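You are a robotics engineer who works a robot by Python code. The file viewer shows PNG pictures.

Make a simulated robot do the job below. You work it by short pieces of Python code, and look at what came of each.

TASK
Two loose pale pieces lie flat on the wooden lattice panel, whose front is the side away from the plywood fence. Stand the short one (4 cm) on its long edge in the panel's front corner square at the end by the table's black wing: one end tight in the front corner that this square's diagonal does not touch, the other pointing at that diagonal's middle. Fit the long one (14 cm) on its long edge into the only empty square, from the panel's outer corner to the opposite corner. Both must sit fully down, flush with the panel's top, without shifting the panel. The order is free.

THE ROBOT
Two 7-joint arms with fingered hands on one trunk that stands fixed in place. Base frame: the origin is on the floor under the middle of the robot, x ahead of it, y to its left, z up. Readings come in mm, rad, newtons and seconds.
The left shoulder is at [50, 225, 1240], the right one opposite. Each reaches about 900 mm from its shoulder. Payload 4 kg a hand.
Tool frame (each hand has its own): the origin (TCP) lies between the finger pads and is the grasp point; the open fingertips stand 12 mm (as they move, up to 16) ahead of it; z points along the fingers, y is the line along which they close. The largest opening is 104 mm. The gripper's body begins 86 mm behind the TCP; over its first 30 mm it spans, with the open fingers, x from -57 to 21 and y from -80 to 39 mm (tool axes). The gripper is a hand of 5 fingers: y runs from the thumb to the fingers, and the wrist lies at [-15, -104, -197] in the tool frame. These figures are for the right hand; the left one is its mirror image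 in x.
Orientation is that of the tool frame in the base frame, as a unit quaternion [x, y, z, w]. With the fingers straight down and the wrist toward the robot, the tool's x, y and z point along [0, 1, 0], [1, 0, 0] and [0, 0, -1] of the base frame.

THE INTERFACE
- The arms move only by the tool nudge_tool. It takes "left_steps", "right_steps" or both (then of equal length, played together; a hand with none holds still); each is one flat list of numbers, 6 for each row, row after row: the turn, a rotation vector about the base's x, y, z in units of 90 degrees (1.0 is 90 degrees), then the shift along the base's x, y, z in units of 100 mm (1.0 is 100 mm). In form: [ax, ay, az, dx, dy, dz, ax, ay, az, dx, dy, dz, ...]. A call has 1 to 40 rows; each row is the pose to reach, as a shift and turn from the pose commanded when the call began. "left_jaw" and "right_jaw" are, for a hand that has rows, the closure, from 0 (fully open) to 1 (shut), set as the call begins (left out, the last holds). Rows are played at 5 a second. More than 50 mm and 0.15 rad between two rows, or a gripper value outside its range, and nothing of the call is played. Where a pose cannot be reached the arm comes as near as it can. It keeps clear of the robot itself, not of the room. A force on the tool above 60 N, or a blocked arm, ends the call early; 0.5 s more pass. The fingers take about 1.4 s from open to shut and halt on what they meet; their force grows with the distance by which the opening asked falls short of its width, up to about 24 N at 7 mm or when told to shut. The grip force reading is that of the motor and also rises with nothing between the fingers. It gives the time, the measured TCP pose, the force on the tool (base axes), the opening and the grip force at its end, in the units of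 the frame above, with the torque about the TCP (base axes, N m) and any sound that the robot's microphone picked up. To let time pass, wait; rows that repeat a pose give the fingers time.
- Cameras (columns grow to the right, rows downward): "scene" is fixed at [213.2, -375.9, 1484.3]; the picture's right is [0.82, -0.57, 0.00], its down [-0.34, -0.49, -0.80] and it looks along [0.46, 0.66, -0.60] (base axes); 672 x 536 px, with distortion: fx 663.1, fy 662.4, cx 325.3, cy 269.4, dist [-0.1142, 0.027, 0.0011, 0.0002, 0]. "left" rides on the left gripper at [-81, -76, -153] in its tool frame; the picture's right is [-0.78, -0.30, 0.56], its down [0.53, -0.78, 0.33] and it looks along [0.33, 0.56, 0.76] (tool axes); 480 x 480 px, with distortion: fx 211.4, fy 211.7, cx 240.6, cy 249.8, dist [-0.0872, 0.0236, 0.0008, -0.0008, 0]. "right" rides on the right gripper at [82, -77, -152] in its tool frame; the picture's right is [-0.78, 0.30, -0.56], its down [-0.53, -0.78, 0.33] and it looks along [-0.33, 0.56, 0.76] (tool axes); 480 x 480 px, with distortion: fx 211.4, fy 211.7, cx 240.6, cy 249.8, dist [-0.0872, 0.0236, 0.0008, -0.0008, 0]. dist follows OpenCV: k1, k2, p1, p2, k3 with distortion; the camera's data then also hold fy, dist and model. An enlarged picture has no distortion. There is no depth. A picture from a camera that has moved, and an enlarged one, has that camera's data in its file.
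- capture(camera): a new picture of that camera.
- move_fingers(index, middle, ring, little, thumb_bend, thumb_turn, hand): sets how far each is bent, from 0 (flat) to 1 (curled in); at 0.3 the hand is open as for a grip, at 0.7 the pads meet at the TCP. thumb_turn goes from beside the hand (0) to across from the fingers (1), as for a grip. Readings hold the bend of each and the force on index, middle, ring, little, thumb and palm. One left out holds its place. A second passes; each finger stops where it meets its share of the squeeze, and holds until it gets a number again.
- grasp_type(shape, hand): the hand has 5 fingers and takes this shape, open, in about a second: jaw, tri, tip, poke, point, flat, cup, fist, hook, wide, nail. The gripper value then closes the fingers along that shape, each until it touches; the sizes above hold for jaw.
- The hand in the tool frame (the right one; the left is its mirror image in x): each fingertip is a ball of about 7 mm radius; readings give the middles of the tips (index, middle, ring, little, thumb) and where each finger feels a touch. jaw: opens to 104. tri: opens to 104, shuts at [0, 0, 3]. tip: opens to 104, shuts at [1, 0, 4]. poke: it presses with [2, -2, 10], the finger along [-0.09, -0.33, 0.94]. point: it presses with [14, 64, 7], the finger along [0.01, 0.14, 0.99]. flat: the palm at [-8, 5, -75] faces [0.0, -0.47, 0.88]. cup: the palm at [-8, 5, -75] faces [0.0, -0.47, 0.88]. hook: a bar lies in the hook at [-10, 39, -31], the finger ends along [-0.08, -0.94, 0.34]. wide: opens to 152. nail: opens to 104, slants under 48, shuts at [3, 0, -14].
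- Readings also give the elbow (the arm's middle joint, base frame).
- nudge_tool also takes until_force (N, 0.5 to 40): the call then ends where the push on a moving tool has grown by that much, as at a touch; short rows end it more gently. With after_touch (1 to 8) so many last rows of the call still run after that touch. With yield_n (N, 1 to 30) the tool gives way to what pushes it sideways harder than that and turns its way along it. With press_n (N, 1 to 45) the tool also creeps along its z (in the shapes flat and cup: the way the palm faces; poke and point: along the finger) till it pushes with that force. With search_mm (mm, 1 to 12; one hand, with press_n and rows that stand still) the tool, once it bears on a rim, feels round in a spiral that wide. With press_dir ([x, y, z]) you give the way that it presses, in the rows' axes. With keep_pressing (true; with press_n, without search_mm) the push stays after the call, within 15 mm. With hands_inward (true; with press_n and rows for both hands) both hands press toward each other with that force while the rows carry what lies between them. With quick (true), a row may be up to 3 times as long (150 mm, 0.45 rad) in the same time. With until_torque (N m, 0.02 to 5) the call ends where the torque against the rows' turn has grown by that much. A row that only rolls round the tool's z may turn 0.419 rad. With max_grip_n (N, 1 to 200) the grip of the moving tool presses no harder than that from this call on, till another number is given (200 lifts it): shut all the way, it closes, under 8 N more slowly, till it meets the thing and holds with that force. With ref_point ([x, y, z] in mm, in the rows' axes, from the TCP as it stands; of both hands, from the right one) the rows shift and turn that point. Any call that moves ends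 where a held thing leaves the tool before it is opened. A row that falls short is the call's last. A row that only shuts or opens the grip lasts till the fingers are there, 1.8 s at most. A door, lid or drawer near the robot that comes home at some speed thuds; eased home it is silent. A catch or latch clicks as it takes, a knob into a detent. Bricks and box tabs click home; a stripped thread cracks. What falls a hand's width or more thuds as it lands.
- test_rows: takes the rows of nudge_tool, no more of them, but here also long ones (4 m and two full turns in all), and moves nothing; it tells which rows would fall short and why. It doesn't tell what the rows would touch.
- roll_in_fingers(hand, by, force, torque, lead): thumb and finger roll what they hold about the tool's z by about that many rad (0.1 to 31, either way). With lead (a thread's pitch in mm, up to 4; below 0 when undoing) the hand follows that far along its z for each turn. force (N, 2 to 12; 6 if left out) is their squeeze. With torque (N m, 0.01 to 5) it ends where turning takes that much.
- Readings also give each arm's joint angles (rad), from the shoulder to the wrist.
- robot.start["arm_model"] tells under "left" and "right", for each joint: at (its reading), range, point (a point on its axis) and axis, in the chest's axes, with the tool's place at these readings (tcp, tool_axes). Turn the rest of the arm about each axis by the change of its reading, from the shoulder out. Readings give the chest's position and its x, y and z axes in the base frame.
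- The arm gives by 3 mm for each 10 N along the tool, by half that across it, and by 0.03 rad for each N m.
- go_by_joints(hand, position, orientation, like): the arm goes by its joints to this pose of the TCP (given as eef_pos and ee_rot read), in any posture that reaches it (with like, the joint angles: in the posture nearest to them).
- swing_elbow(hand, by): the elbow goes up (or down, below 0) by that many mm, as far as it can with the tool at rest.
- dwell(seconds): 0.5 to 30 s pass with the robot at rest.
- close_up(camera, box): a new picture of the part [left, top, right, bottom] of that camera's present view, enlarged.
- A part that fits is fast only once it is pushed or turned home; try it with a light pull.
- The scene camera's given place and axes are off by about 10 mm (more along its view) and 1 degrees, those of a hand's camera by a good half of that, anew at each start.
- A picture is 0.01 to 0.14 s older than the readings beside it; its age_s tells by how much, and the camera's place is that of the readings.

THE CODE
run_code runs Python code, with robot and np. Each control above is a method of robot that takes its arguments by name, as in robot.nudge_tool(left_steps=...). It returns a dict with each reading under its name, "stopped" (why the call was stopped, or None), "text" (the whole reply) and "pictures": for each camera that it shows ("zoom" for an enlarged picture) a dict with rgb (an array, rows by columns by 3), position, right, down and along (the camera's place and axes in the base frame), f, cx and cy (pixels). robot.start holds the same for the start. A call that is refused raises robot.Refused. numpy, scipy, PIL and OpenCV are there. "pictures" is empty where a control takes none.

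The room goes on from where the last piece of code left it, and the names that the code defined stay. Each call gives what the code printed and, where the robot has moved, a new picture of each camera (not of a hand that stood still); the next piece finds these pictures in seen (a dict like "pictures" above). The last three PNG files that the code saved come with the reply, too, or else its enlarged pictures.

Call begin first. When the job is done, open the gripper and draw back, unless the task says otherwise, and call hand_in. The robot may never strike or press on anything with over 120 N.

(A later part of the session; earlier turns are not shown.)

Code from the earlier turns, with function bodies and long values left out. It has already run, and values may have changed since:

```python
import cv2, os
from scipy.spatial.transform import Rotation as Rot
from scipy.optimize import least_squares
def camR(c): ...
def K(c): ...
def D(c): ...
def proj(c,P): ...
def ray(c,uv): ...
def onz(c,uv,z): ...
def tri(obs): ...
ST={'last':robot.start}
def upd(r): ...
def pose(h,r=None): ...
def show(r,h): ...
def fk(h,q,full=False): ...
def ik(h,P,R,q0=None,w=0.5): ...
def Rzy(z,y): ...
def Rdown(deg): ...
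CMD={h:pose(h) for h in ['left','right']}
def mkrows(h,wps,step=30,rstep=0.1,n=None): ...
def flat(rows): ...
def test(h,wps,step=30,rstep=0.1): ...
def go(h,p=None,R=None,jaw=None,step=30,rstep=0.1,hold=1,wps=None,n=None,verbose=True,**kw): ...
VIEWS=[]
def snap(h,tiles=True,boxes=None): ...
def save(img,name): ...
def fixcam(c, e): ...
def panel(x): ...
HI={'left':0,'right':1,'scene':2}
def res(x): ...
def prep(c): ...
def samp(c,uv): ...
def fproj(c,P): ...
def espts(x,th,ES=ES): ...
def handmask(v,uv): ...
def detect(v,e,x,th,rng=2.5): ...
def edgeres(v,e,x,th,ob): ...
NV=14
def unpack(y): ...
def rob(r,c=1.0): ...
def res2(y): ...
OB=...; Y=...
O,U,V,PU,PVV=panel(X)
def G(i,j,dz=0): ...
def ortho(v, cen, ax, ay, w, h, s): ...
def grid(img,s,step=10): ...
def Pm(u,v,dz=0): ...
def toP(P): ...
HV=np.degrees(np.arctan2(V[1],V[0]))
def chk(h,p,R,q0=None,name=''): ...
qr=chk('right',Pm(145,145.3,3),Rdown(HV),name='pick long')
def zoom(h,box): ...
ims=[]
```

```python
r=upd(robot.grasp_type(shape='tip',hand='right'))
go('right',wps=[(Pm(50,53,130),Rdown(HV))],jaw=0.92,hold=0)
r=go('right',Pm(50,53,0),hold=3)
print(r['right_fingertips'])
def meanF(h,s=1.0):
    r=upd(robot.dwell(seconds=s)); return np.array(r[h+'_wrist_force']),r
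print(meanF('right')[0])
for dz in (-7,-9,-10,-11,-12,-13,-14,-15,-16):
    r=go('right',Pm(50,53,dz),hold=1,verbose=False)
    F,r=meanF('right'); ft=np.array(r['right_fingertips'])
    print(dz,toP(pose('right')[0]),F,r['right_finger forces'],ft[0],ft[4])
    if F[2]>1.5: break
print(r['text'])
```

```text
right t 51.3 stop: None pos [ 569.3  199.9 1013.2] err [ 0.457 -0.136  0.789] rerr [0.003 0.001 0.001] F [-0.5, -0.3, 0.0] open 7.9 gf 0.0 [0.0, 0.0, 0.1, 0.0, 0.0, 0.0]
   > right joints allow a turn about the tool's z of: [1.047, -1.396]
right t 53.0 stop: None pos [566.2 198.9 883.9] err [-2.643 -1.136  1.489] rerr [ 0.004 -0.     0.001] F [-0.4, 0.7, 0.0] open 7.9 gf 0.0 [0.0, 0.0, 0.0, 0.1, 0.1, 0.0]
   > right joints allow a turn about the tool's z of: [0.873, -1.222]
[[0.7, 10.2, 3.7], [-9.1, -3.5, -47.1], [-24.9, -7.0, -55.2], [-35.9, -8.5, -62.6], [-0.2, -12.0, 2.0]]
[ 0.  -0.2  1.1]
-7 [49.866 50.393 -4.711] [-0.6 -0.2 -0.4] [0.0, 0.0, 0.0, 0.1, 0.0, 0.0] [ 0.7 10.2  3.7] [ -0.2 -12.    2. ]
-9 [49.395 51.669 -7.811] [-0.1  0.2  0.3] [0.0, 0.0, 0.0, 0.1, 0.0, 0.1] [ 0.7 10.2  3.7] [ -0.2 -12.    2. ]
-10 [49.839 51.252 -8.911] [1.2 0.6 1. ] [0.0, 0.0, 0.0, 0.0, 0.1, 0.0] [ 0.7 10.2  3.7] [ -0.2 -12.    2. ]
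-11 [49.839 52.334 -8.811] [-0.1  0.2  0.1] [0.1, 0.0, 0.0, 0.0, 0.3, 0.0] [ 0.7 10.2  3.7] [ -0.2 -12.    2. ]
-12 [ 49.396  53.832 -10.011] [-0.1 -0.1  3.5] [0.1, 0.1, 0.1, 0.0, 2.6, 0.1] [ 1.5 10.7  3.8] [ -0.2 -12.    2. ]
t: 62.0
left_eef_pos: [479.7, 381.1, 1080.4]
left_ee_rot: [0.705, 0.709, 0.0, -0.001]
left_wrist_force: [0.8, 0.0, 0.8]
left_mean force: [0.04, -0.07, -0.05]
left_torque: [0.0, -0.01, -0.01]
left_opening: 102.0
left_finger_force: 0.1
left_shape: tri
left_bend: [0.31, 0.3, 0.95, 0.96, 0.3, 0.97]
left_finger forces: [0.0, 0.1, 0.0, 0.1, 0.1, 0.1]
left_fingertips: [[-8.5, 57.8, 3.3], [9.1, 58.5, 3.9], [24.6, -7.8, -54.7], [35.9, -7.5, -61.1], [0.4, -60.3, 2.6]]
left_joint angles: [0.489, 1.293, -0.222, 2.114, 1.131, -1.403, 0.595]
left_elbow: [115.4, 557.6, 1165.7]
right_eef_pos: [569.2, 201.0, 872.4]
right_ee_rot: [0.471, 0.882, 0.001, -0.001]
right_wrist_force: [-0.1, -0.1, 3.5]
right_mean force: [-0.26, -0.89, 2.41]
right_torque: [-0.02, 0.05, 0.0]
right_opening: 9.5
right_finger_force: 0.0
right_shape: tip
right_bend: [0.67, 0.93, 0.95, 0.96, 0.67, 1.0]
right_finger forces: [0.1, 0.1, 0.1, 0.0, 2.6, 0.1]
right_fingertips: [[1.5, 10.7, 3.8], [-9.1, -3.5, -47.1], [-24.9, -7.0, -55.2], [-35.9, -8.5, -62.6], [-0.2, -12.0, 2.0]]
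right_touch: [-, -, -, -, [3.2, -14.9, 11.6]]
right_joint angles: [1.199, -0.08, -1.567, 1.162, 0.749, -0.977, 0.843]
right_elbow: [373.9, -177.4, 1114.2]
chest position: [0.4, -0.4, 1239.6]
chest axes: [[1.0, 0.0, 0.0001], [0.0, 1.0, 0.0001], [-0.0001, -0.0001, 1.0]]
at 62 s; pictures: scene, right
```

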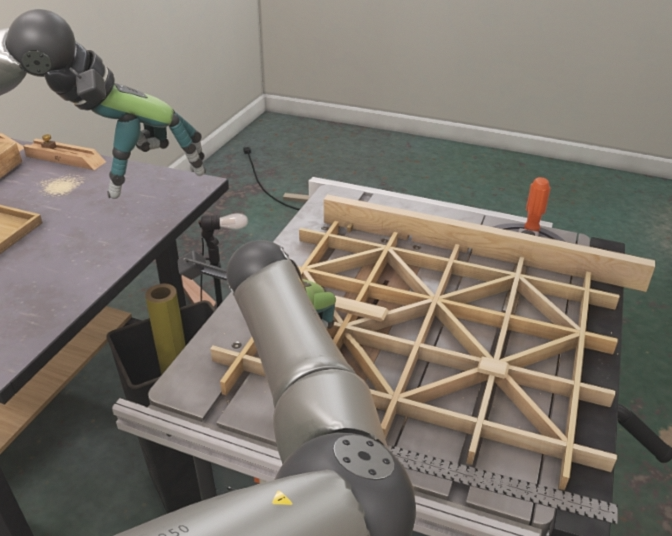

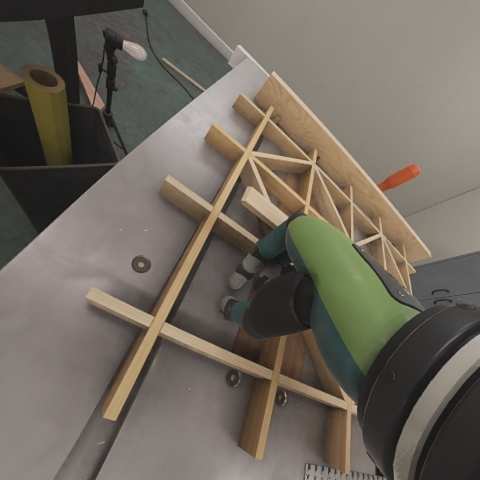

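```python
go('right',Pm(50,53,-4),hold=4)
v=snap('right')
go('right',Pm(50,53,60),hold=3)
def refit(Y,zp=(883.7,0.6),rngs=(2.5,1.5,1.2),use=None):
    global OB,NV
    NV=len(VIEWS); Y=np.r_[Y,np.zeros(25+6*NV-len(Y))]
    for rng in rngs:
        x,th,pv=unpack(Y)
        OB=[detect(VIEWS[k],x[6+6*HI[VIEWS[k]['h']]:12+6*HI[VIEWS[k]['h']]]+pv[k],x,th,rng) for k in range(NV)]
        s=least_squares(lambda y:np.r_[res2(y),(y[2]-zp[0])/zp[1]],Y,x_scale='jac',max_nfev=30); Y=s.x
    x,th,pv=unpack(Y)
    print(x[:6],np.degrees(x[3]),th); print(x[6:].reshape(3,6)*[1,1,1,1e3,1e3,1e3]); print(np.median(np.abs(s.fun))*0.15,[len(o) for o in OB]); print(pv[-3:]*[1,1,1,1e3,1e3,1e3])
    return Y
Y=refit(Y)
X,TH,PV=unpack(Y); O,U,V,PU,PVV=panel(X); ZT=O[2]
EC={h:X[6+6*i:12+6*i].copy() for h,i in HI.items()}
for k in range(NV): VIEWS[k]['e']=EC[VIEWS[k]['h']]+PV[k]
```

```text
right t 63.0 stop: None pos [568.6 199.8 879.2] err [-0.243 -0.236  0.789] rerr [ 0.004 -0.     0.001] F [1.2, 0.0, -0.3] open 10.0 gf 0.1 [0.0, 0.0, 0.0, 0.1, 0.0, 0.0]
   > right joints allow a turn about the tool's z of: [0.873, -1.222]
right t 64.3 stop: None pos [569.8 200.8 944.3] err [0.957 0.764 1.889] rerr [ 0.004 -0.     0.001] F [0.7, 0.8, 0.4] open 10.0 gf 0.0 [0.0, 0.0, 0.0, 0.0, 0.0, 0.1]
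   > right joints allow a turn about the tool's z of: [1.047, -1.396]
[496.95  212.213 883.543  -0.982 106.201 106.211] -56.26838013191094 7.03527238892738
[[ -1.663   0.324   1.125  -2.43    3.719  -8.546]
 [  7.827  -4.512  -2.518   5.079   1.26   -4.094]
 [  6.204  -3.73   -4.139 -18.89   -4.672  -3.594]]
0.0326447453534861 [184, 144, 188, 85, 72, 144, 177, 130, 133, 163, 113, 101, 145, 229, 64]
[[-0.575 -0.807 -0.112  0.909 -0.504  0.784]
 [ 0.035 -0.021 -0.023 -0.217 -0.054 -0.041]
 [ 0.19  -0.388 -0.275 -0.022  0.082  0.782]]
at 64 s; pictures: scene, right, 207_zoom.png, 208_zoom.png, 209_zoom.png
```

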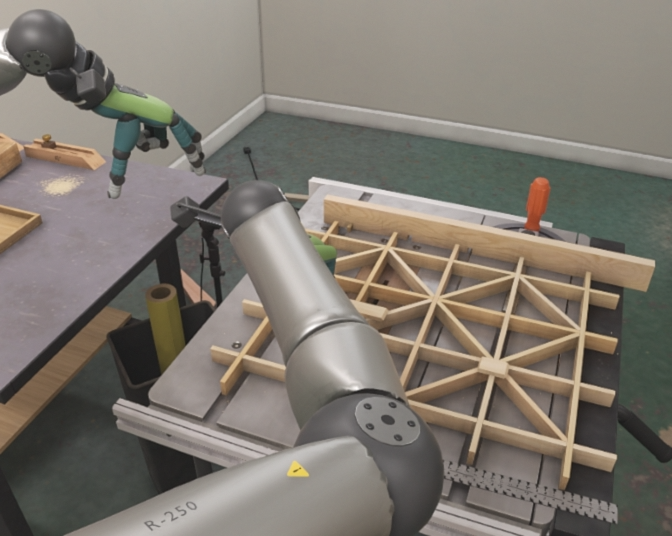

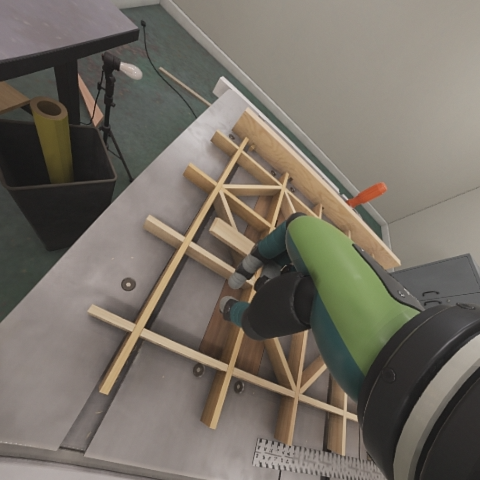

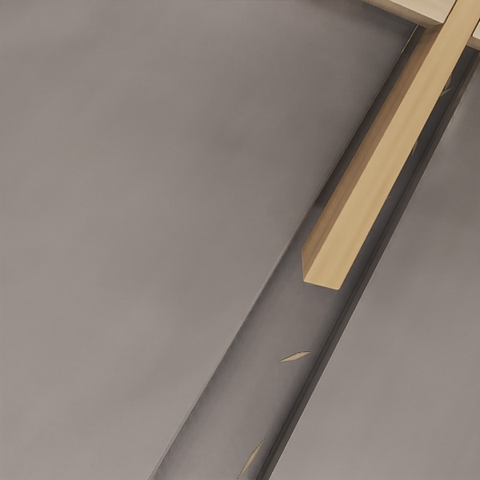

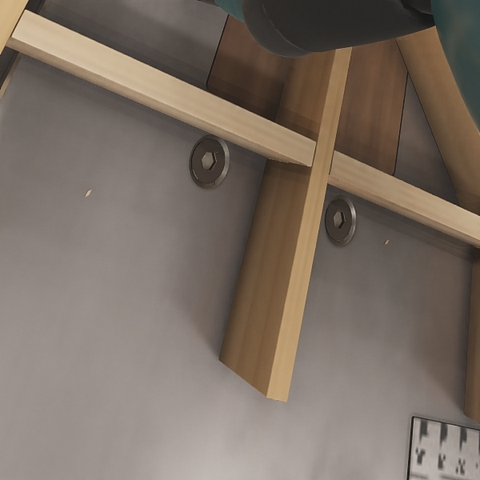

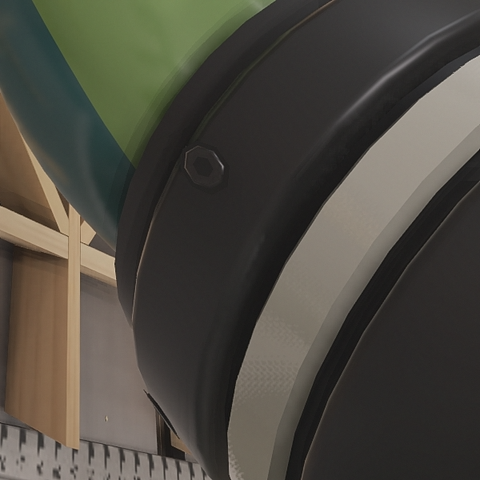

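```python
def servo(h,p,R=None,tol=0.5,it=4,verbose=True,**kw):
    p=np.array(p,float); R=CMD[h][1] if R is None else R
    r=go(h,p,R,hold=4,verbose=False,**kw)
    for i in range(it):
        if r['stopped']: break
        e=pose(h)[0]-p
        if np.linalg.norm(e)<tol: break
        r=go(h,CMD[h][0]-0.6*e,R,hold=4,verbose=False)
    pm,Rm=pose(h)
    if verbose: print(h,'t',r['t'],'stop',r['stopped'],'at',toP(pm),'err',toP(pm)-toP(p),'cmdoff',toP(CMD[h][0])-toP(p),'rerr',(Rm*R.inv()).as_rotvec(),'F',r.get(h+'_mean force'),'open',r[h+'_opening'],r[h+'_finger forces'])
    return r
def tips(h,r=None):
    r=r or ST['last']; p,R=pose(h,r); return p+R.apply(np.array(r[h+'_fingertips'])[[0,4]])
Rp=Rdown(HV-0.45)
test('right',[(Pm(143.5,145.6,40),Rp),(Pm(143.5,145.6,7),Rp)])
r=servo('right',Pm(143.5,145.6,30),Rp,jaw=0.68)
print([toP(t) for t in tips('right')], r['right_joint angles'])
z=zoom('right',[170,210,310,350])
```

```text
every row is in reach
right fingertips at the last pose, as now bent (base frame): [[706.0, 180.0, 887.0], [699.0, 164.0, 938.0], [706.0, 149.0, 946.0], [711.0, 139.0, 953.0], [687.0, 166.0, 888.0]]
right t 70.6 stop None at [144.615 144.346  29.957] err [ 1.115 -1.254 -0.043] cmdoff [-0.498  0.546 -0.377] rerr [-0.003 -0.001  0.   ] F [-0.07, -0.02, -0.02] open 33.2 [0.1, 0.0, 0.0, 0.0, 0.0, 0.0]
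[array([144.807, 167.442,  25.938]), array([144.23 , 119.846,  27.176])] [1.295, -0.278, -1.375, 0.496, 1.054, -0.833, 0.251]
at 71 s; pictures: scene, right, 218_zoom.png
```

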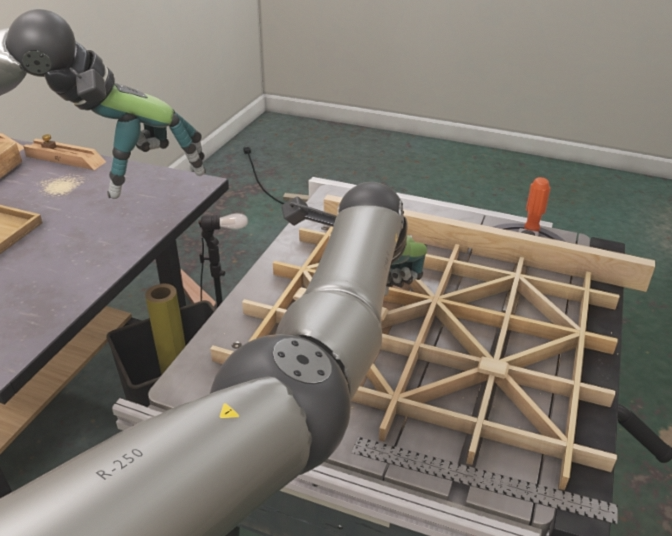

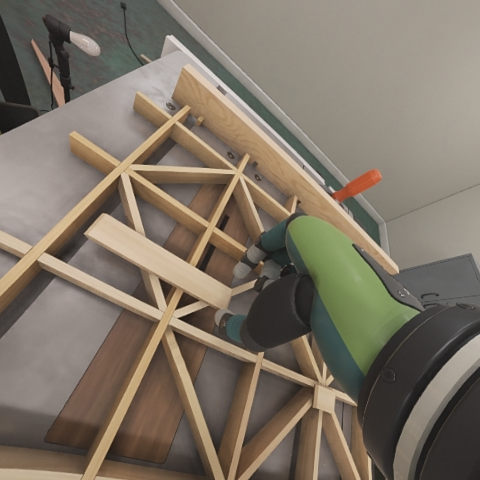

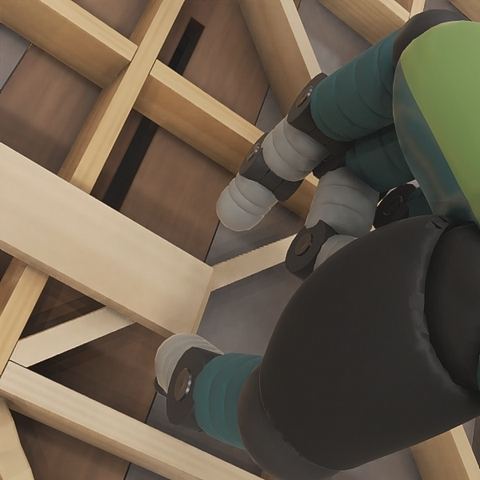

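```python
r=go('right',Pm(143.2,146.4,14),Rp,step=5,hold=3,until_force=3)
print([toP(t) for t in tips('right')])
r=go('right',Pm(143.2,146.4,7),Rp,step=2,hold=4,until_force=3)
print([toP(t) for t in tips('right')], r.get('right_mean force'), r.get('right_touch'))
z=zoom('right',[180,230,290,340])
```

```text
right t 72.2 stop: None pos [698.9 174.4 898.4] err [ 0.677 -0.018  0.857] rerr [-0.003 -0.001  0.   ] F [-0.1, 0.3, 0.1] open 33.2 gf 0.1 [0.0, 0.0, 0.0, 0.0, 0.0, 0.1]
   > right joints allow a turn about the tool's z of: [0.349, -0.175]
[array([143.783, 170.05 ,  10.838]), array([143.206, 122.454,  12.076])]
right t 74.0 stop: None pos [698.4 175.5 891.9] err [0.177 1.082 1.357] rerr [-0.003 -0.001  0.   ] F [-0.8, 0.4, -0.3] open 33.2 gf 0.1 [0.0, 0.0, 0.0, 0.0, 0.1, 0.1]
   > right joints allow a turn about the tool's z of: [0.349, 0.0]
[array([142.59 , 170.245,   4.338]), array([142.014, 122.649,   5.576])] [0.01, 0.06, 0.18] None
at 74 s; pictures: scene, right, 222_zoom.png
```

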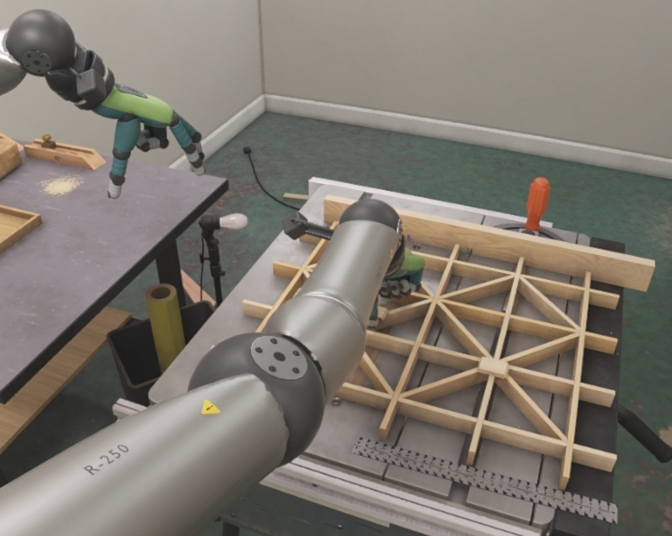

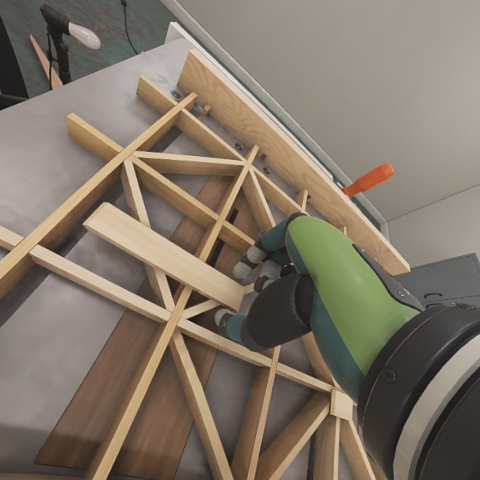

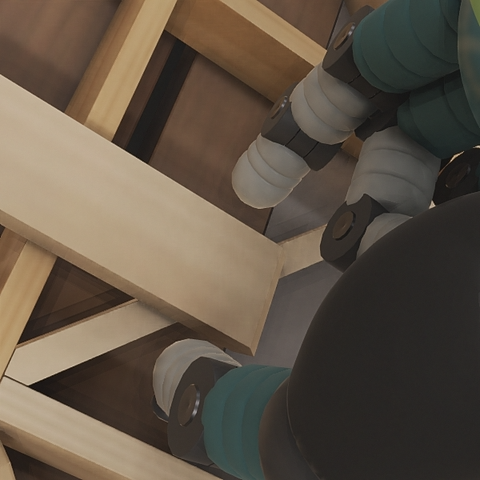

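```python
r=go('right',Pm(143.9,145.9,5.6),Rp,step=1,hold=4,until_force=3)
print([toP(t) for t in tips('right')], r.get('right_mean force'), r.get('right_touch'))
r=go('right',jaw=1.0,hold=8,max_grip_n=6)
print([toP(t) for t in tips('right')], r.get('right_mean force'), r.get('right_touch'),r['right_fingertips'])
z=zoom('right',[180,230,290,340])
```

```text
right t 75.4 stop: None pos [698.  173.6 890.6] err [-0.196  0.042  1.457] rerr [-0.003 -0.001  0.   ] F [-0.1, 0.4, 0.1] open 33.2 gf 0.0 [0.0, 0.1, 0.0, 0.0, 0.0, 0.0]
   > right joints allow a turn about the tool's z of: [0.349, 0.0]
[array([143.948, 168.857,   3.038]), array([143.372, 121.261,   4.276])] [0.11, -0.06, -0.08] None
right t 77.9 stop: None pos [698.  173.6 890.6] err [-0.196  0.042  1.457] rerr [-0.003 -0.001  0.   ] F [0.8, 0.0, -0.2] open 20.1 gf 5.5 [5.0, 0.0, 0.0, 0.0, 5.1, 0.0]
   > right joints allow a turn about the tool's z of: [0.349, 0.0]
[array([144.199, 162.655,   3.144]), array([143.435, 129.16 ,   3.57 ])] [0.01, 0.0, 0.0] [[0.1, 12.3, 3.7], None, None, None, [0.3, -10.8, 3.1]] [[-0.3, 16.9, 3.9], [-8.6, -3.3, -58.8], [-25.1, -5.7, -64.0], [-37.8, -5.8, -69.8], [0.2, -16.6, 3.5]]
at 78 s; pictures: scene, right, 226_zoom.png
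```

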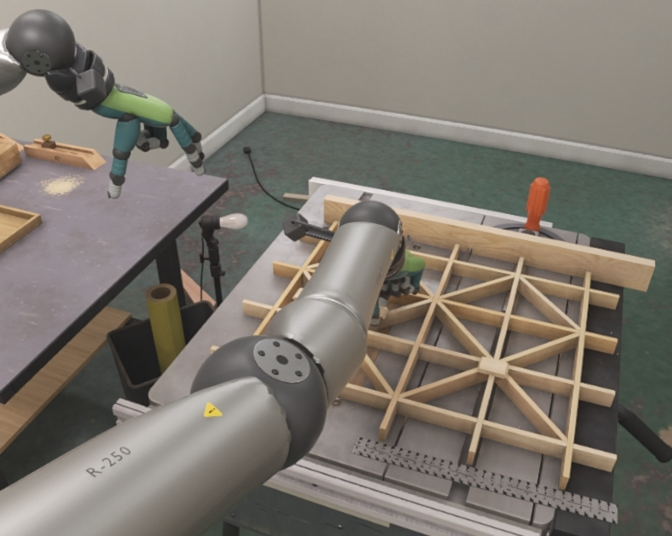

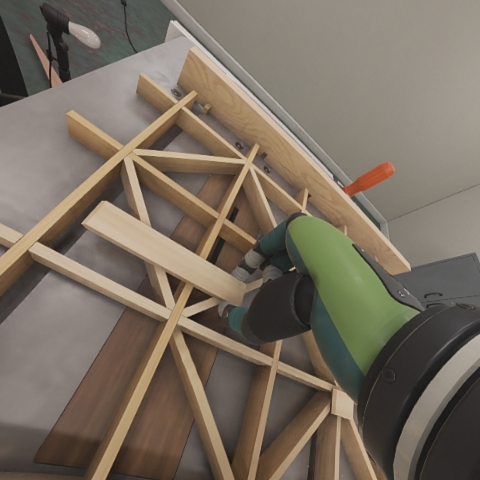

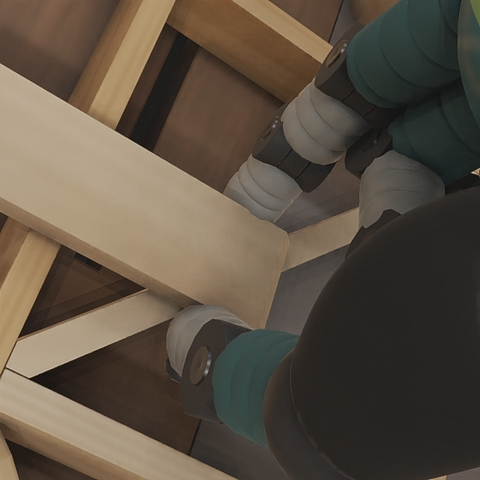

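```python
r=go('right',jaw=1.0,hold=4,max_grip_n=9)
z0=zoom('right',[70,180,270,380])
r=go('right',CMD['right'][0]+[0,0,8],step=2,hold=5)
print([toP(t) for t in tips('right')], r.get('right_mean force'), r.get('right_touch'),r['right_fingertips'])
z1=zoom('right',[70,180,270,380])
save(np.hstack([z0['rgb'],z1['rgb']]),'a0.png')
```

```text
right t 79.0 stop: None pos [698.  173.6 890.6] err [-0.196  0.042  1.457] rerr [-0.003 -0.001  0.   ] F [-0.7, -0.1, 0.0] open 21.0 gf 8.5 [8.7, 0.1, 0.0, 0.0, 8.6, 0.1]
   > right joints allow a turn about the tool's z of: [0.349, 0.0]
right t 80.9 stop: None pos [697.7 173.2 898.5] err [-0.496 -0.358  1.357] rerr [-0.003 -0.001  0.   ] F [-0.3, -0.5, -0.3] open 20.8 gf 9.0 [8.5, 0.1, 0.0, 0.1, 8.5, 0.0]
   > right joints allow a turn about the tool's z of: [0.349, -0.175]
[array([144.365, 162.183,  11.044]), array([144.095, 128.185,  12.272])] [0.09, 0.33, -0.21] [[-0.1, 13.7, 3.8], None, None, None, [0.2, -10.7, 2.9]] [[-0.3, 16.9, 3.9], [-8.5, -2.0, -58.6], [-24.9, -3.5, -66.8], [-37.6, -6.0, -70.1], [-0.3, -17.1, 2.7]]
at 81 s; pictures: scene, right, a0.png
```

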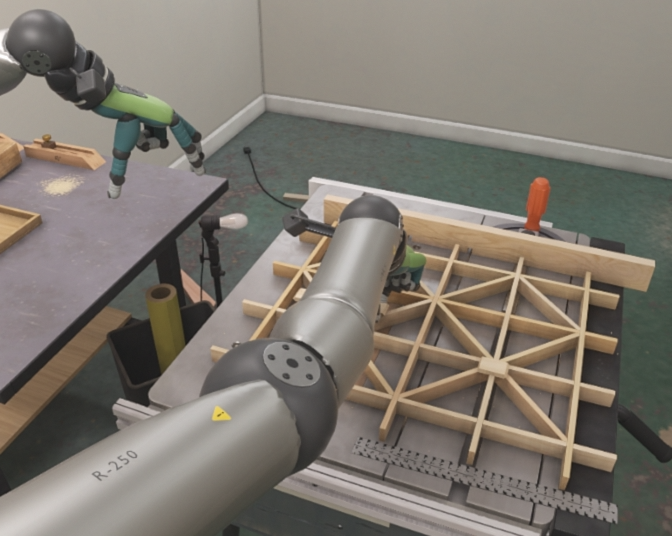

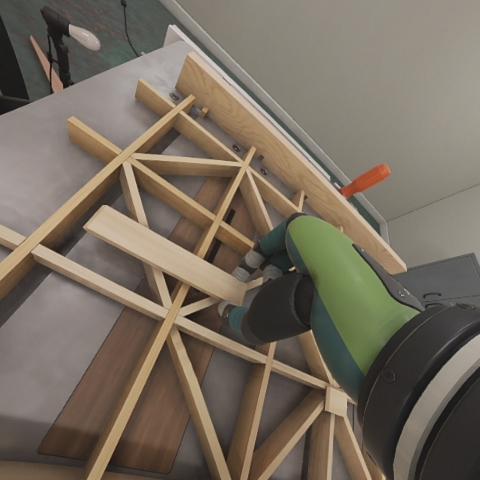

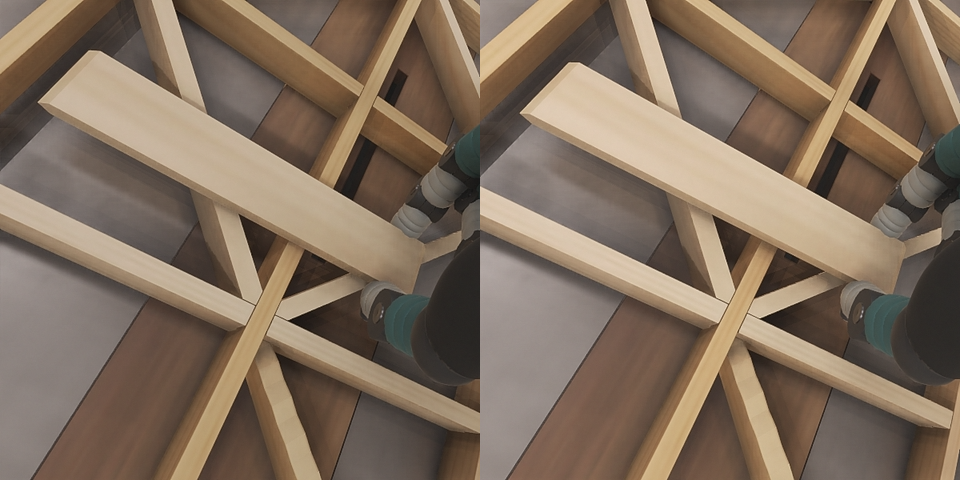

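```python
r=go('right',CMD['right'][0]+[0,0,15],step=3,hold=5)
print([toP(t) for t in tips('right')], r.get('right_mean force'), r.get('right_touch'),r['right_fingertips'])
z2=zoom('right',[70,180,270,380])
r=upd(robot.dwell(seconds=3))
z3=zoom('right',[70,180,270,380])
save(np.hstack([z2['rgb'],z3['rgb']]),'a0.png')
```

```text
right t 83.0 stop: None pos [698.1 172.5 912.8] err [-0.096 -1.058  0.657] rerr [-0.003 -0.001  0.   ] F [-0.5, -0.4, 0.5] open 20.8 gf 9.6 [8.5, 0.0, 0.0, 0.1, 8.6, 0.0]
   > right joints allow a turn about the tool's z of: [0.349, -0.175]
[array([145.17 , 162.127,  25.344]), array([144.9  , 128.129,  26.572])] [0.03, 0.07, 0.0] [[0.1, 12.6, 3.9], None, None, None, [-0.3, -10.9, 3.2]] [[-0.3, 16.9, 3.9], [-8.5, -2.0, -58.6], [-24.9, -3.5, -66.8], [-37.6, -6.0, -70.1], [-0.3, -17.1, 2.7]]
at 86 s; pictures: scene, right, a0.png
```

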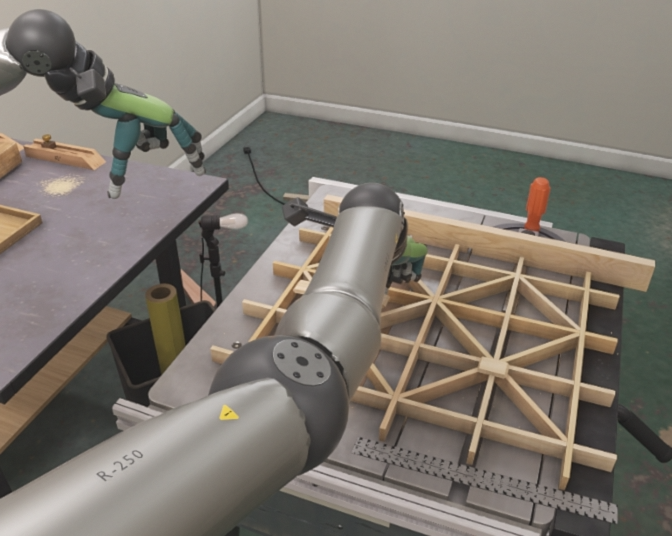

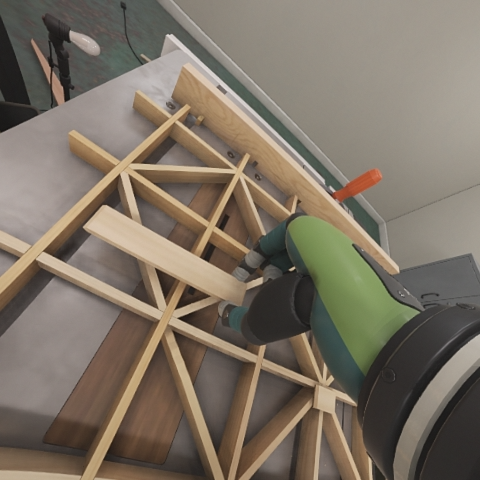

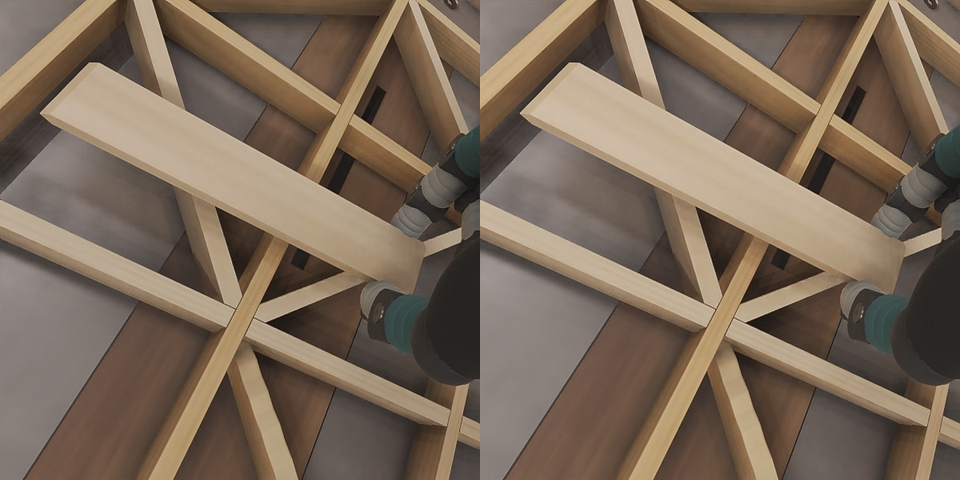

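```python
ha=np.radians(10); FW=np.array([np.cos(ha),np.sin(ha),0]); LF=np.array([-np.sin(ha),np.cos(ha),0]); UP=np.array([0,0,1.])
RA=Rzy(FW,UP); HA=np.array([590,30,1060.])
wps=[(Pm(135,120,90),Rp),(np.array([620,90,1020.]),Rot.from_rotvec((RA*Rp.inv()).as_rotvec()*0.35)*Rp),(HA,RA)]
test('right',wps,step=20,rstep=0.07)
q=ST['last']['right_joint angles']
for p,R in wps: q=chk('right',p,R,q)
chk('left',HA+LF*57+[0,0,8],Rdown(10),ST['last']['left_joint angles'])
print(len(mkrows('right',wps,20,0.07)))
```

```text
every row is in reach
right fingertips at the last pose, as now bent (base frame): [[594.0, 30.0, 1077.0], [534.0, 10.0, 1058.0], [529.0, -7.0, 1056.0], [527.0, -19.0, 1054.0], [593.0, 30.0, 1044.0]]
 right [ 1.349 -0.124 -1.368  0.864  0.987 -1.005  0.455] err 0.0 0.000 margin 0.28 elbow [ 388. -163. 1168.] wrist [ 593.   97. 1171.]
 right [ 1.015  0.279 -1.216  1.733  0.097 -1.061  0.947] err 0.0 0.000 margin 0.68 elbow [ 344. -304. 1065.] wrist [ 449.    2. 1135.]
 right [ 0.974  0.353 -1.684  1.636 -1.313 -1.456  1.986] err 0.0 0.000 margin 0.55 elbow [ 327. -328. 1049.] wrist [398. -19. 956.]
 left [ 1.061  0.353 -0.842  1.825  0.494 -1.907  1.03 ] err 0.0 0.000 margin 0.10 elbow [ 348.  332. 1088.] wrist [ 475.   83. 1265.]
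28
at 86 s; pictures: scene
```

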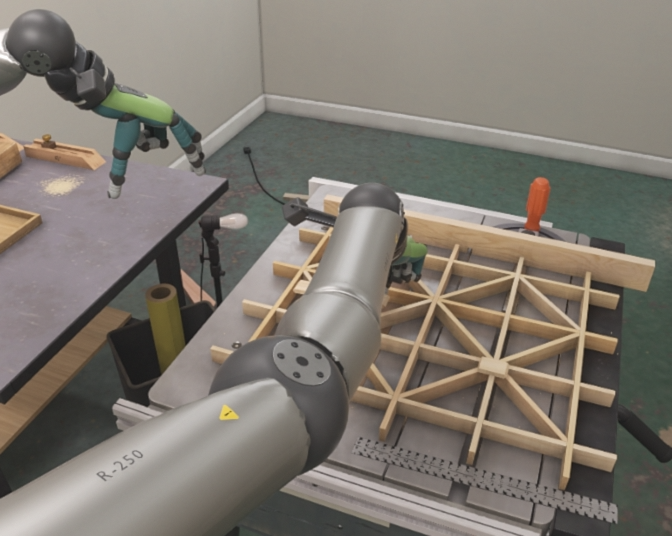

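```python
ha=np.radians(0); FW=np.array([np.cos(ha),np.sin(ha),0]); LF=np.array([-np.sin(ha),np.cos(ha),0])
RA=Rzy(FW,UP); HA=np.array([605,40,1060.])
wps=[(Pm(135,120,90),Rp),(np.array([620,90,1020.]),Rot.from_rotvec((RA*Rp.inv()).as_rotvec()*0.35)*Rp),(HA,RA)]
chk('left',HA+LF*57+[0,0,8],Rdown(0),ST['last']['left_joint angles'])
r=go('right',wps=wps,step=15,rstep=0.06,hold=3)
print(r['right_joint angles'],r['right_elbow'],r['right_touch'])
z=zoom('right',[70,180,270,380])
```

```text
left [ 1.065  0.398 -0.808  1.759  0.58  -1.754  0.833] err 0.0 0.000 margin 0.25 elbow [ 344.  347. 1093.] wrist [ 501.  112. 1265.]
right t 93.3 stop: None pos [ 605.5   40.7 1060. ] err [0.5 0.7 0. ] rerr [ 0.     0.002 -0.006] F [0.4, -0.5, 0.0] open 20.8 gf 8.6 [8.4, 0.0, 0.0, 0.0, 8.5, 0.0]
   > right joints allow a turn about the tool's z of: [1.745, -2.967]
[1.025, 0.222, -1.733, 1.518, -1.196, -1.625, 1.883] [341.9, -281.9, 1059.2] [[-0.2, 12.9, 2.4], None, None, None, [0.2, -10.4, 2.8]]
at 93 s; pictures: scene, right, 241_zoom.png
```

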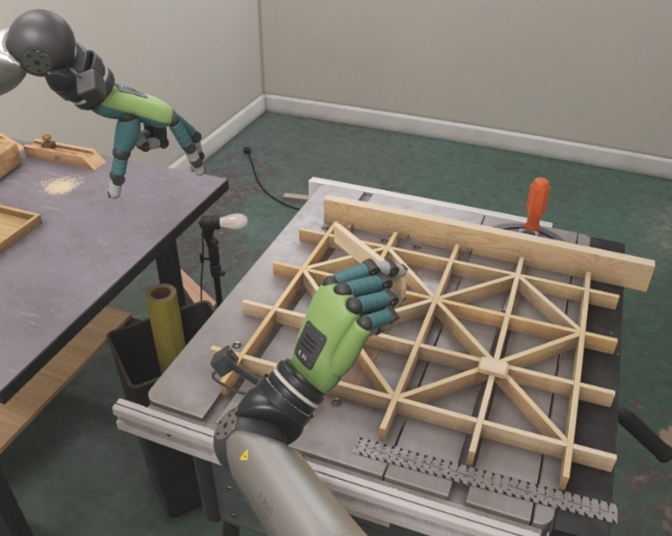

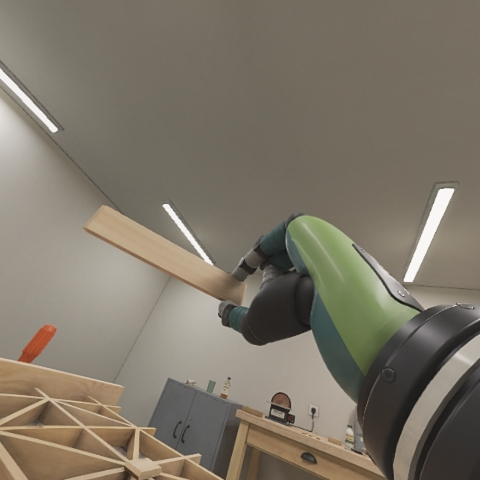

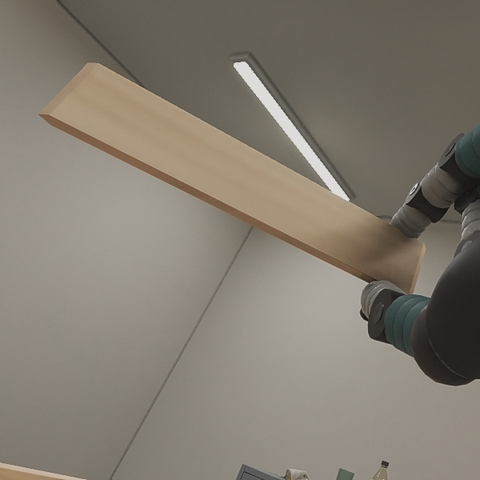

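```python
wps=[(np.array([600,220,1150.]),Rdown(0)),(np.array([608,110,1135.]),Rdown(0))]
r=go('left',wps=wps,jaw=0.7,hold=4,max_grip_n=8)
print(r['left_fingertips'])
def pmodel(L,t,w):
    hx=[(L/2,0),(L/2-t/2,t/2),(-L/2+t/2,t/2),(-L/2,0),(-L/2+t/2,-t/2),(L/2-t/2,-t/2)]
    Vt=np.array([(x,y,w/2) for x,y in hx]+[(x,y,-w/2) for x,y in hx])
    s=np.sqrt(.5); Ns=np.array([(s,s,0),(0,1,0),(-s,s,0),(-s,-s,0),(0,-1,0),(s,-s,0)])
    E=[]
    for i in range(6):
        j=(i+1)%6
        E+=[(i,j,Ns[i],np.array([0,0,1.])),(i+6,j+6,Ns[i],np.array([0,0,-1.])),(i,i+6,Ns[i],Ns[i-1])]
    return Vt,E
def drawp(c,e,p,R,dims,col=(255,0,0),img=None,up=1):
    cc=fixcam(c,e); Vt,E=pmodel(*dims); W=p+R.apply(Vt); uv=(proj(cc,W)+0.5)*up-0.5
    if img is None: img=cv2.resize(c['rgb'],None,fx=up,fy=up,interpolation=cv2.INTER_CUBIC)
    for a,b,n1,n2 in E:
        d=cc['position']-(W[a]+W[b])/2
        if R.apply(n1)@d>0 or R.apply(n2)@d>0: cv2.line(img,tuple((uv[a]*16).astype(int)),tuple((uv[b]*16).astype(int)),col,1,cv2.LINE_AA,4)
    return img
def boxfor(h,P,size=None,mg=8,c=None):
    c=c or robot.capture(camera=h)['pictures'][h]; uv=proj(fixcam(c,EC[h]),P); H,W=c['rgb'].shape[:2]
    lo,hi=uv.min(0)-mg,uv.max(0)+mg; s=size or max(80,(hi-lo).max()); m=(lo+hi)/2
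    sw=s*W/H
    x=np.clip(m[0]-sw/2,0,W-sw);y=np.clip(m[1]-s/2,0,H-s); return [x,y,x+sw,y+s]
DL=[139.8,7.0,23.2]
pP=HA+LF*57.5+FW*5; RP=Rot.from_matrix(np.c_[LF,-FW,UP])
def lookp(hs,p,R,dims,mg=8):
    out=[]
    for h in hs:
        W=p+R.apply(pmodel(*dims)[0]); z=zoom(h,boxfor(h,W,mg=mg)); out.append((h,z,EC[h]))
    return out
def showp(obs,p,R,dims,name='a0.png'):
    ims=[drawp(z,e,p,R,dims) for h,z,e in obs]; H=max(i.shape[0] for i in ims)
    save(np.hstack([np.pad(i,((0,H-i.shape[0]),(0,0),(0,0))) for i in ims]),name)
ob=lookp(['right','left','scene'],pP,RP,DL); showp(ob,pP,RP,DL)
```

```text
left t 96.6 stop: None pos [ 605.8  107.8 1135.3] err [-2.2 -2.2  0.3] rerr [-0.001  0.001  0.006] F [0.0, 0.3, -0.9] open 32.4 gf 0.0 [0.1, 0.1, 0.0, 0.0, 0.0, 0.0]
   > left joints allow a turn about the tool's z of: [2.443, -2.269]
[[-10.4, 23.3, 4.1], [8.5, 21.5, 3.8], [24.6, -7.8, -54.7], [35.8, -7.5, -62.2], [0.4, -24.8, 4.1]]
at 97 s; pictures: scene, right, left, a0.png
```

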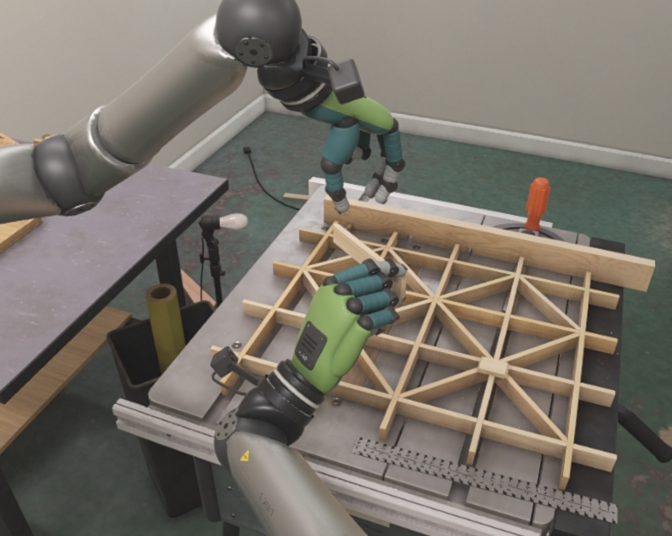

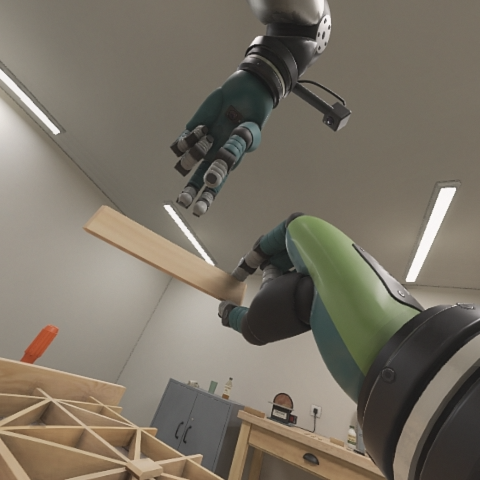

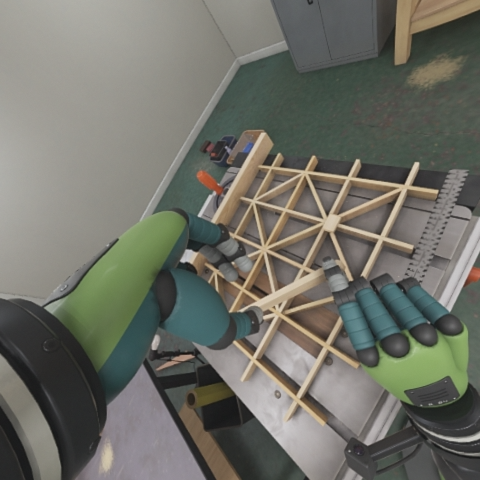

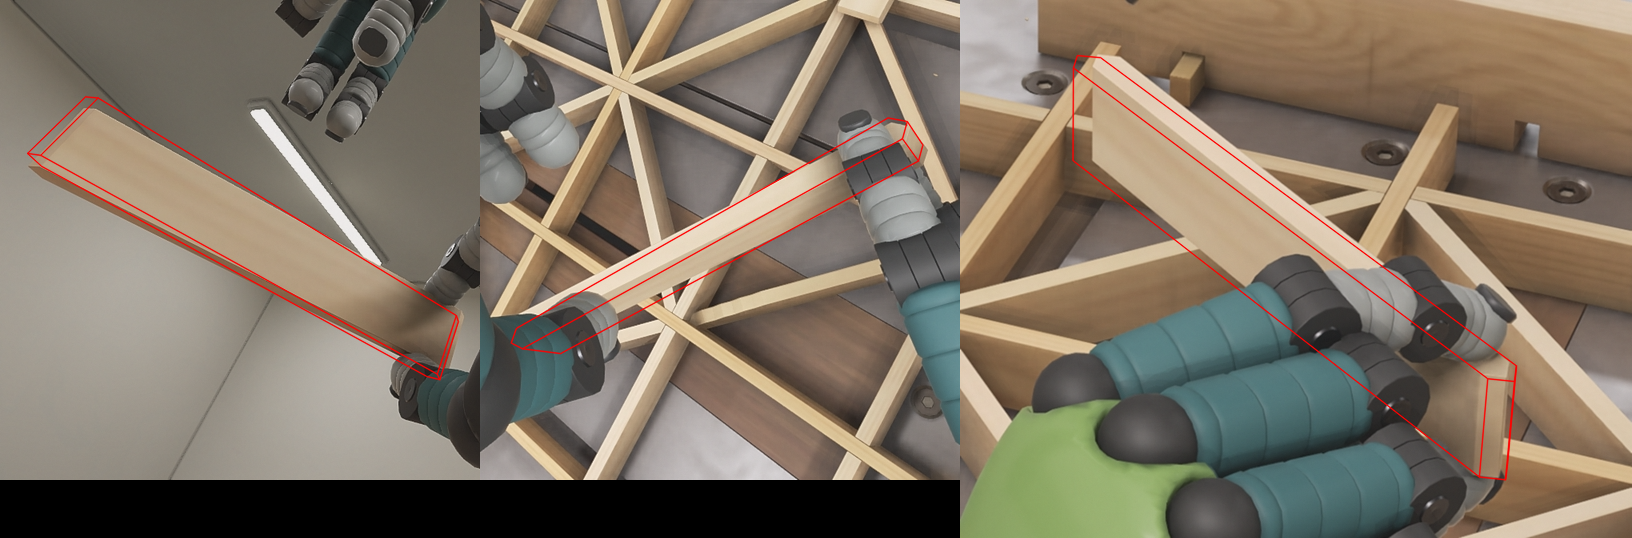

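```python
def fitpts(obs,clicks,p,R,dims):
    Vt=pmodel(*dims)[0]
    def f(x):
        Rn=Rot.from_rotvec(x[3:])*R; o=[]
        for k,d in clicks.items():
            h,z,e=obs[k]; o.append((proj(fixcam(z,e),p+x[:3]+Rn.apply(Vt[list(d)]))-np.array(list(d.values()))).ravel())
        return np.r_[np.concatenate(o),x[:3]/5,x[3:]/0.1]
    s=least_squares(f,np.zeros(6)); print('click res',np.abs(s.fun[:-6]).max())
    return p+s.x[:3],Rot.from_rotvec(s.x[3:])*R
def woodmask(z):
    if 'wm' not in z:
        im=z['rgb'].astype(np.float32); m=((im[...,0]-im[...,2])/(im[...,0]+1)>0.13)&(im[...,0]>im[...,1])&(im[...,0]>70)
        z['wm']=cv2.dilate(m.astype(np.uint8),np.ones((3,3),np.uint8))>0
    return z['wm']
def pdetect(z,e,p,R,dims,rng,vis=None,thr=0.012):
    c=fixcam(z,e); Vt,E=pmodel(*dims); W=p+R.apply(Vt); H,Wd=z['rgb'].shape[:2]; out=[]; wm=woodmask(z)
    offs=np.arange(-rng-2,rng+2.01,0.5)
    for ei,(a,b,n1,n2) in enumerate(E):
        d=c['position']-(W[a]+W[b])/2; d/=np.linalg.norm(d); f1,f2=R.apply(n1)@d,R.apply(n2)@d
        if max(f1,f2)<0.08 or (0<min(f1,f2)<0.08): continue
        ua,ub=fproj(c,W[[a,b]])[0]; ln=np.linalg.norm(ub-ua)
        if ln<9: continue
        t=(ub-ua)/ln; n=np.array([-t[1],t[0]]); ns=int(np.clip(ln/10,1,14)); hl=min(4,ln/2-3)
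        for s in (np.arange(ns)+0.5)/ns:
            u=ua+(ub-ua)*s; P=W[a]+(W[b]-W[a])*s
            if not(5<u[0]<Wd-5 and 5<u[1]<H-5) or not wm[int(u[1]),int(u[0])] and rng<3: continue
            if vis is not None and not vis(c['position'],P): continue
            I=samp(z,u+offs[:,None,None]*n+np.linspace(-hl,hl,7)[None,:,None]*t).mean(1)
            g=np.linalg.norm(np.gradient(I,axis=0),axis=1)*2
            pk=[i for i in range(3,len(g)-3) if g[i]>=g[i-1] and g[i]>g[i+1] and g[i]>thr]
            if not pk: continue
            i=max(pk,key=lambda i:min(g[i],0.15)*np.exp(-0.5*(offs[i]/rng*1.2)**2))
            o=offs[i]+0.25*(g[i-1]-g[i+1])/(g[i-1]-2*g[i]+g[i+1]); q=u+o*n
            qa,qb=(q+2.5*n).round().astype(int),(q-2.5*n).round().astype(int)
            okw=lambda w:0<=w[0]<Wd and 0<=w[1]<H and wm[w[1],w[0]]
            if not(okw(qa) or okw(qb)): continue
            out.append((a,b,q[0],q[1]))
    return np.array(out).reshape(-1,4)
def pfit(obs,p,R,dims,rngs=(5,3,2,2),free=False,camsd=0.0,vis=None,prior=(3,0.05),verbose=True):
    dims=np.array(dims,float); de=np.zeros((len(obs),3)); p0,R0=p,R
    for rng in rngs:
        es=[e+np.r_[de[k],0,0,0] for k,(h,z,e) in enumerate(obs)]
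        det=[pdetect(z,es[k],p,R,dims,rng,vis) for k,(h,z,e) in enumerate(obs)]
        def f(x):
            Rn=Rot.from_rotvec(x[3:6])*R; W=p+x[:3]+Rn.apply(pmodel(*(dims+x[6:9]*free))[0]); o=[]; dd=x[9:].reshape(-1,3)
            for k,(h,z,e) in enumerate(obs):
                d=det[k]
                if not len(d): continue
                uv=fproj(fixcam(z,e+np.r_[dd[k]*camsd,0,0,0]),W)[0]; A,B=uv[d[:,0].astype(int)],uv[d[:,1].astype(int)]
                t=B-A; t/=np.linalg.norm(t,axis=1)[:,None]; w=d[:,2:]-A
                o.append(rob((w[:,0]*t[:,1]-w[:,1]*t[:,0])/(0.25*rng)))
            return np.r_[np.concatenate(o),(p+x[:3]-p0)/prior[0],(Rn*R0.inv()).as_rotvec()/prior[1],x[6:9],x[9:]]
        s=least_squares(f,np.zeros(9+3*len(obs)),x_scale=np.r_[1,1,1,.01,.01,.01,np.ones(3+3*len(obs))]); x=s.x
        p=p+x[:3];R=Rot.from_rotvec(x[3:6])*R; dims=dims+x[6:9]*free; de=x[9:].reshape(-1,3)*camsd
    sd=np.sqrt(np.diag(np.linalg.inv(s.jac.T@s.jac)))
    if verbose: print('n',[len(d) for d in det],'med px %.2f'%(np.median(np.abs(s.fun))*0.25*rng),'dims',dims,'sd',sd[:9 if free else 6],'de',de.ravel())
    return p,R,dims,[(h,z,e+np.r_[de[k],0,0,0]) for k,(h,z,e) in enumerate(obs)]
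p1,R1=fitpts(ob,{0:{6:(29,167),7:(41,167),1:(94,109)},2:{7:(133,162),1:(133,71),0:(135,57),5:(154,55),8:(518,476),9:(543,479)}},pP,RP,DL)
p1,R1,d1,ob1=pfit(ob,p1,R1,DL,rngs=(6,4,3,2,2),camsd=0.7)
print(p1,R1.as_matrix().T); showp(ob1,p1,R1,DL)
```

```text
click res 3.442849619093181
n [68, 37, 54] med px 0.12 dims [139.8   7.   23.2] sd [0.421 0.415 0.483 0.001 0.002 0.   ] de [-0.349 -0.027  0.271  0.127 -0.031 -0.12  -0.208  0.216 -0.111]
[ 611.078   97.08  1060.086] [[ 0.05   0.998 -0.022]
 [-0.999  0.05   0.008]
 [ 0.009  0.022  1.   ]]
at 97 s; pictures: a0.png
```

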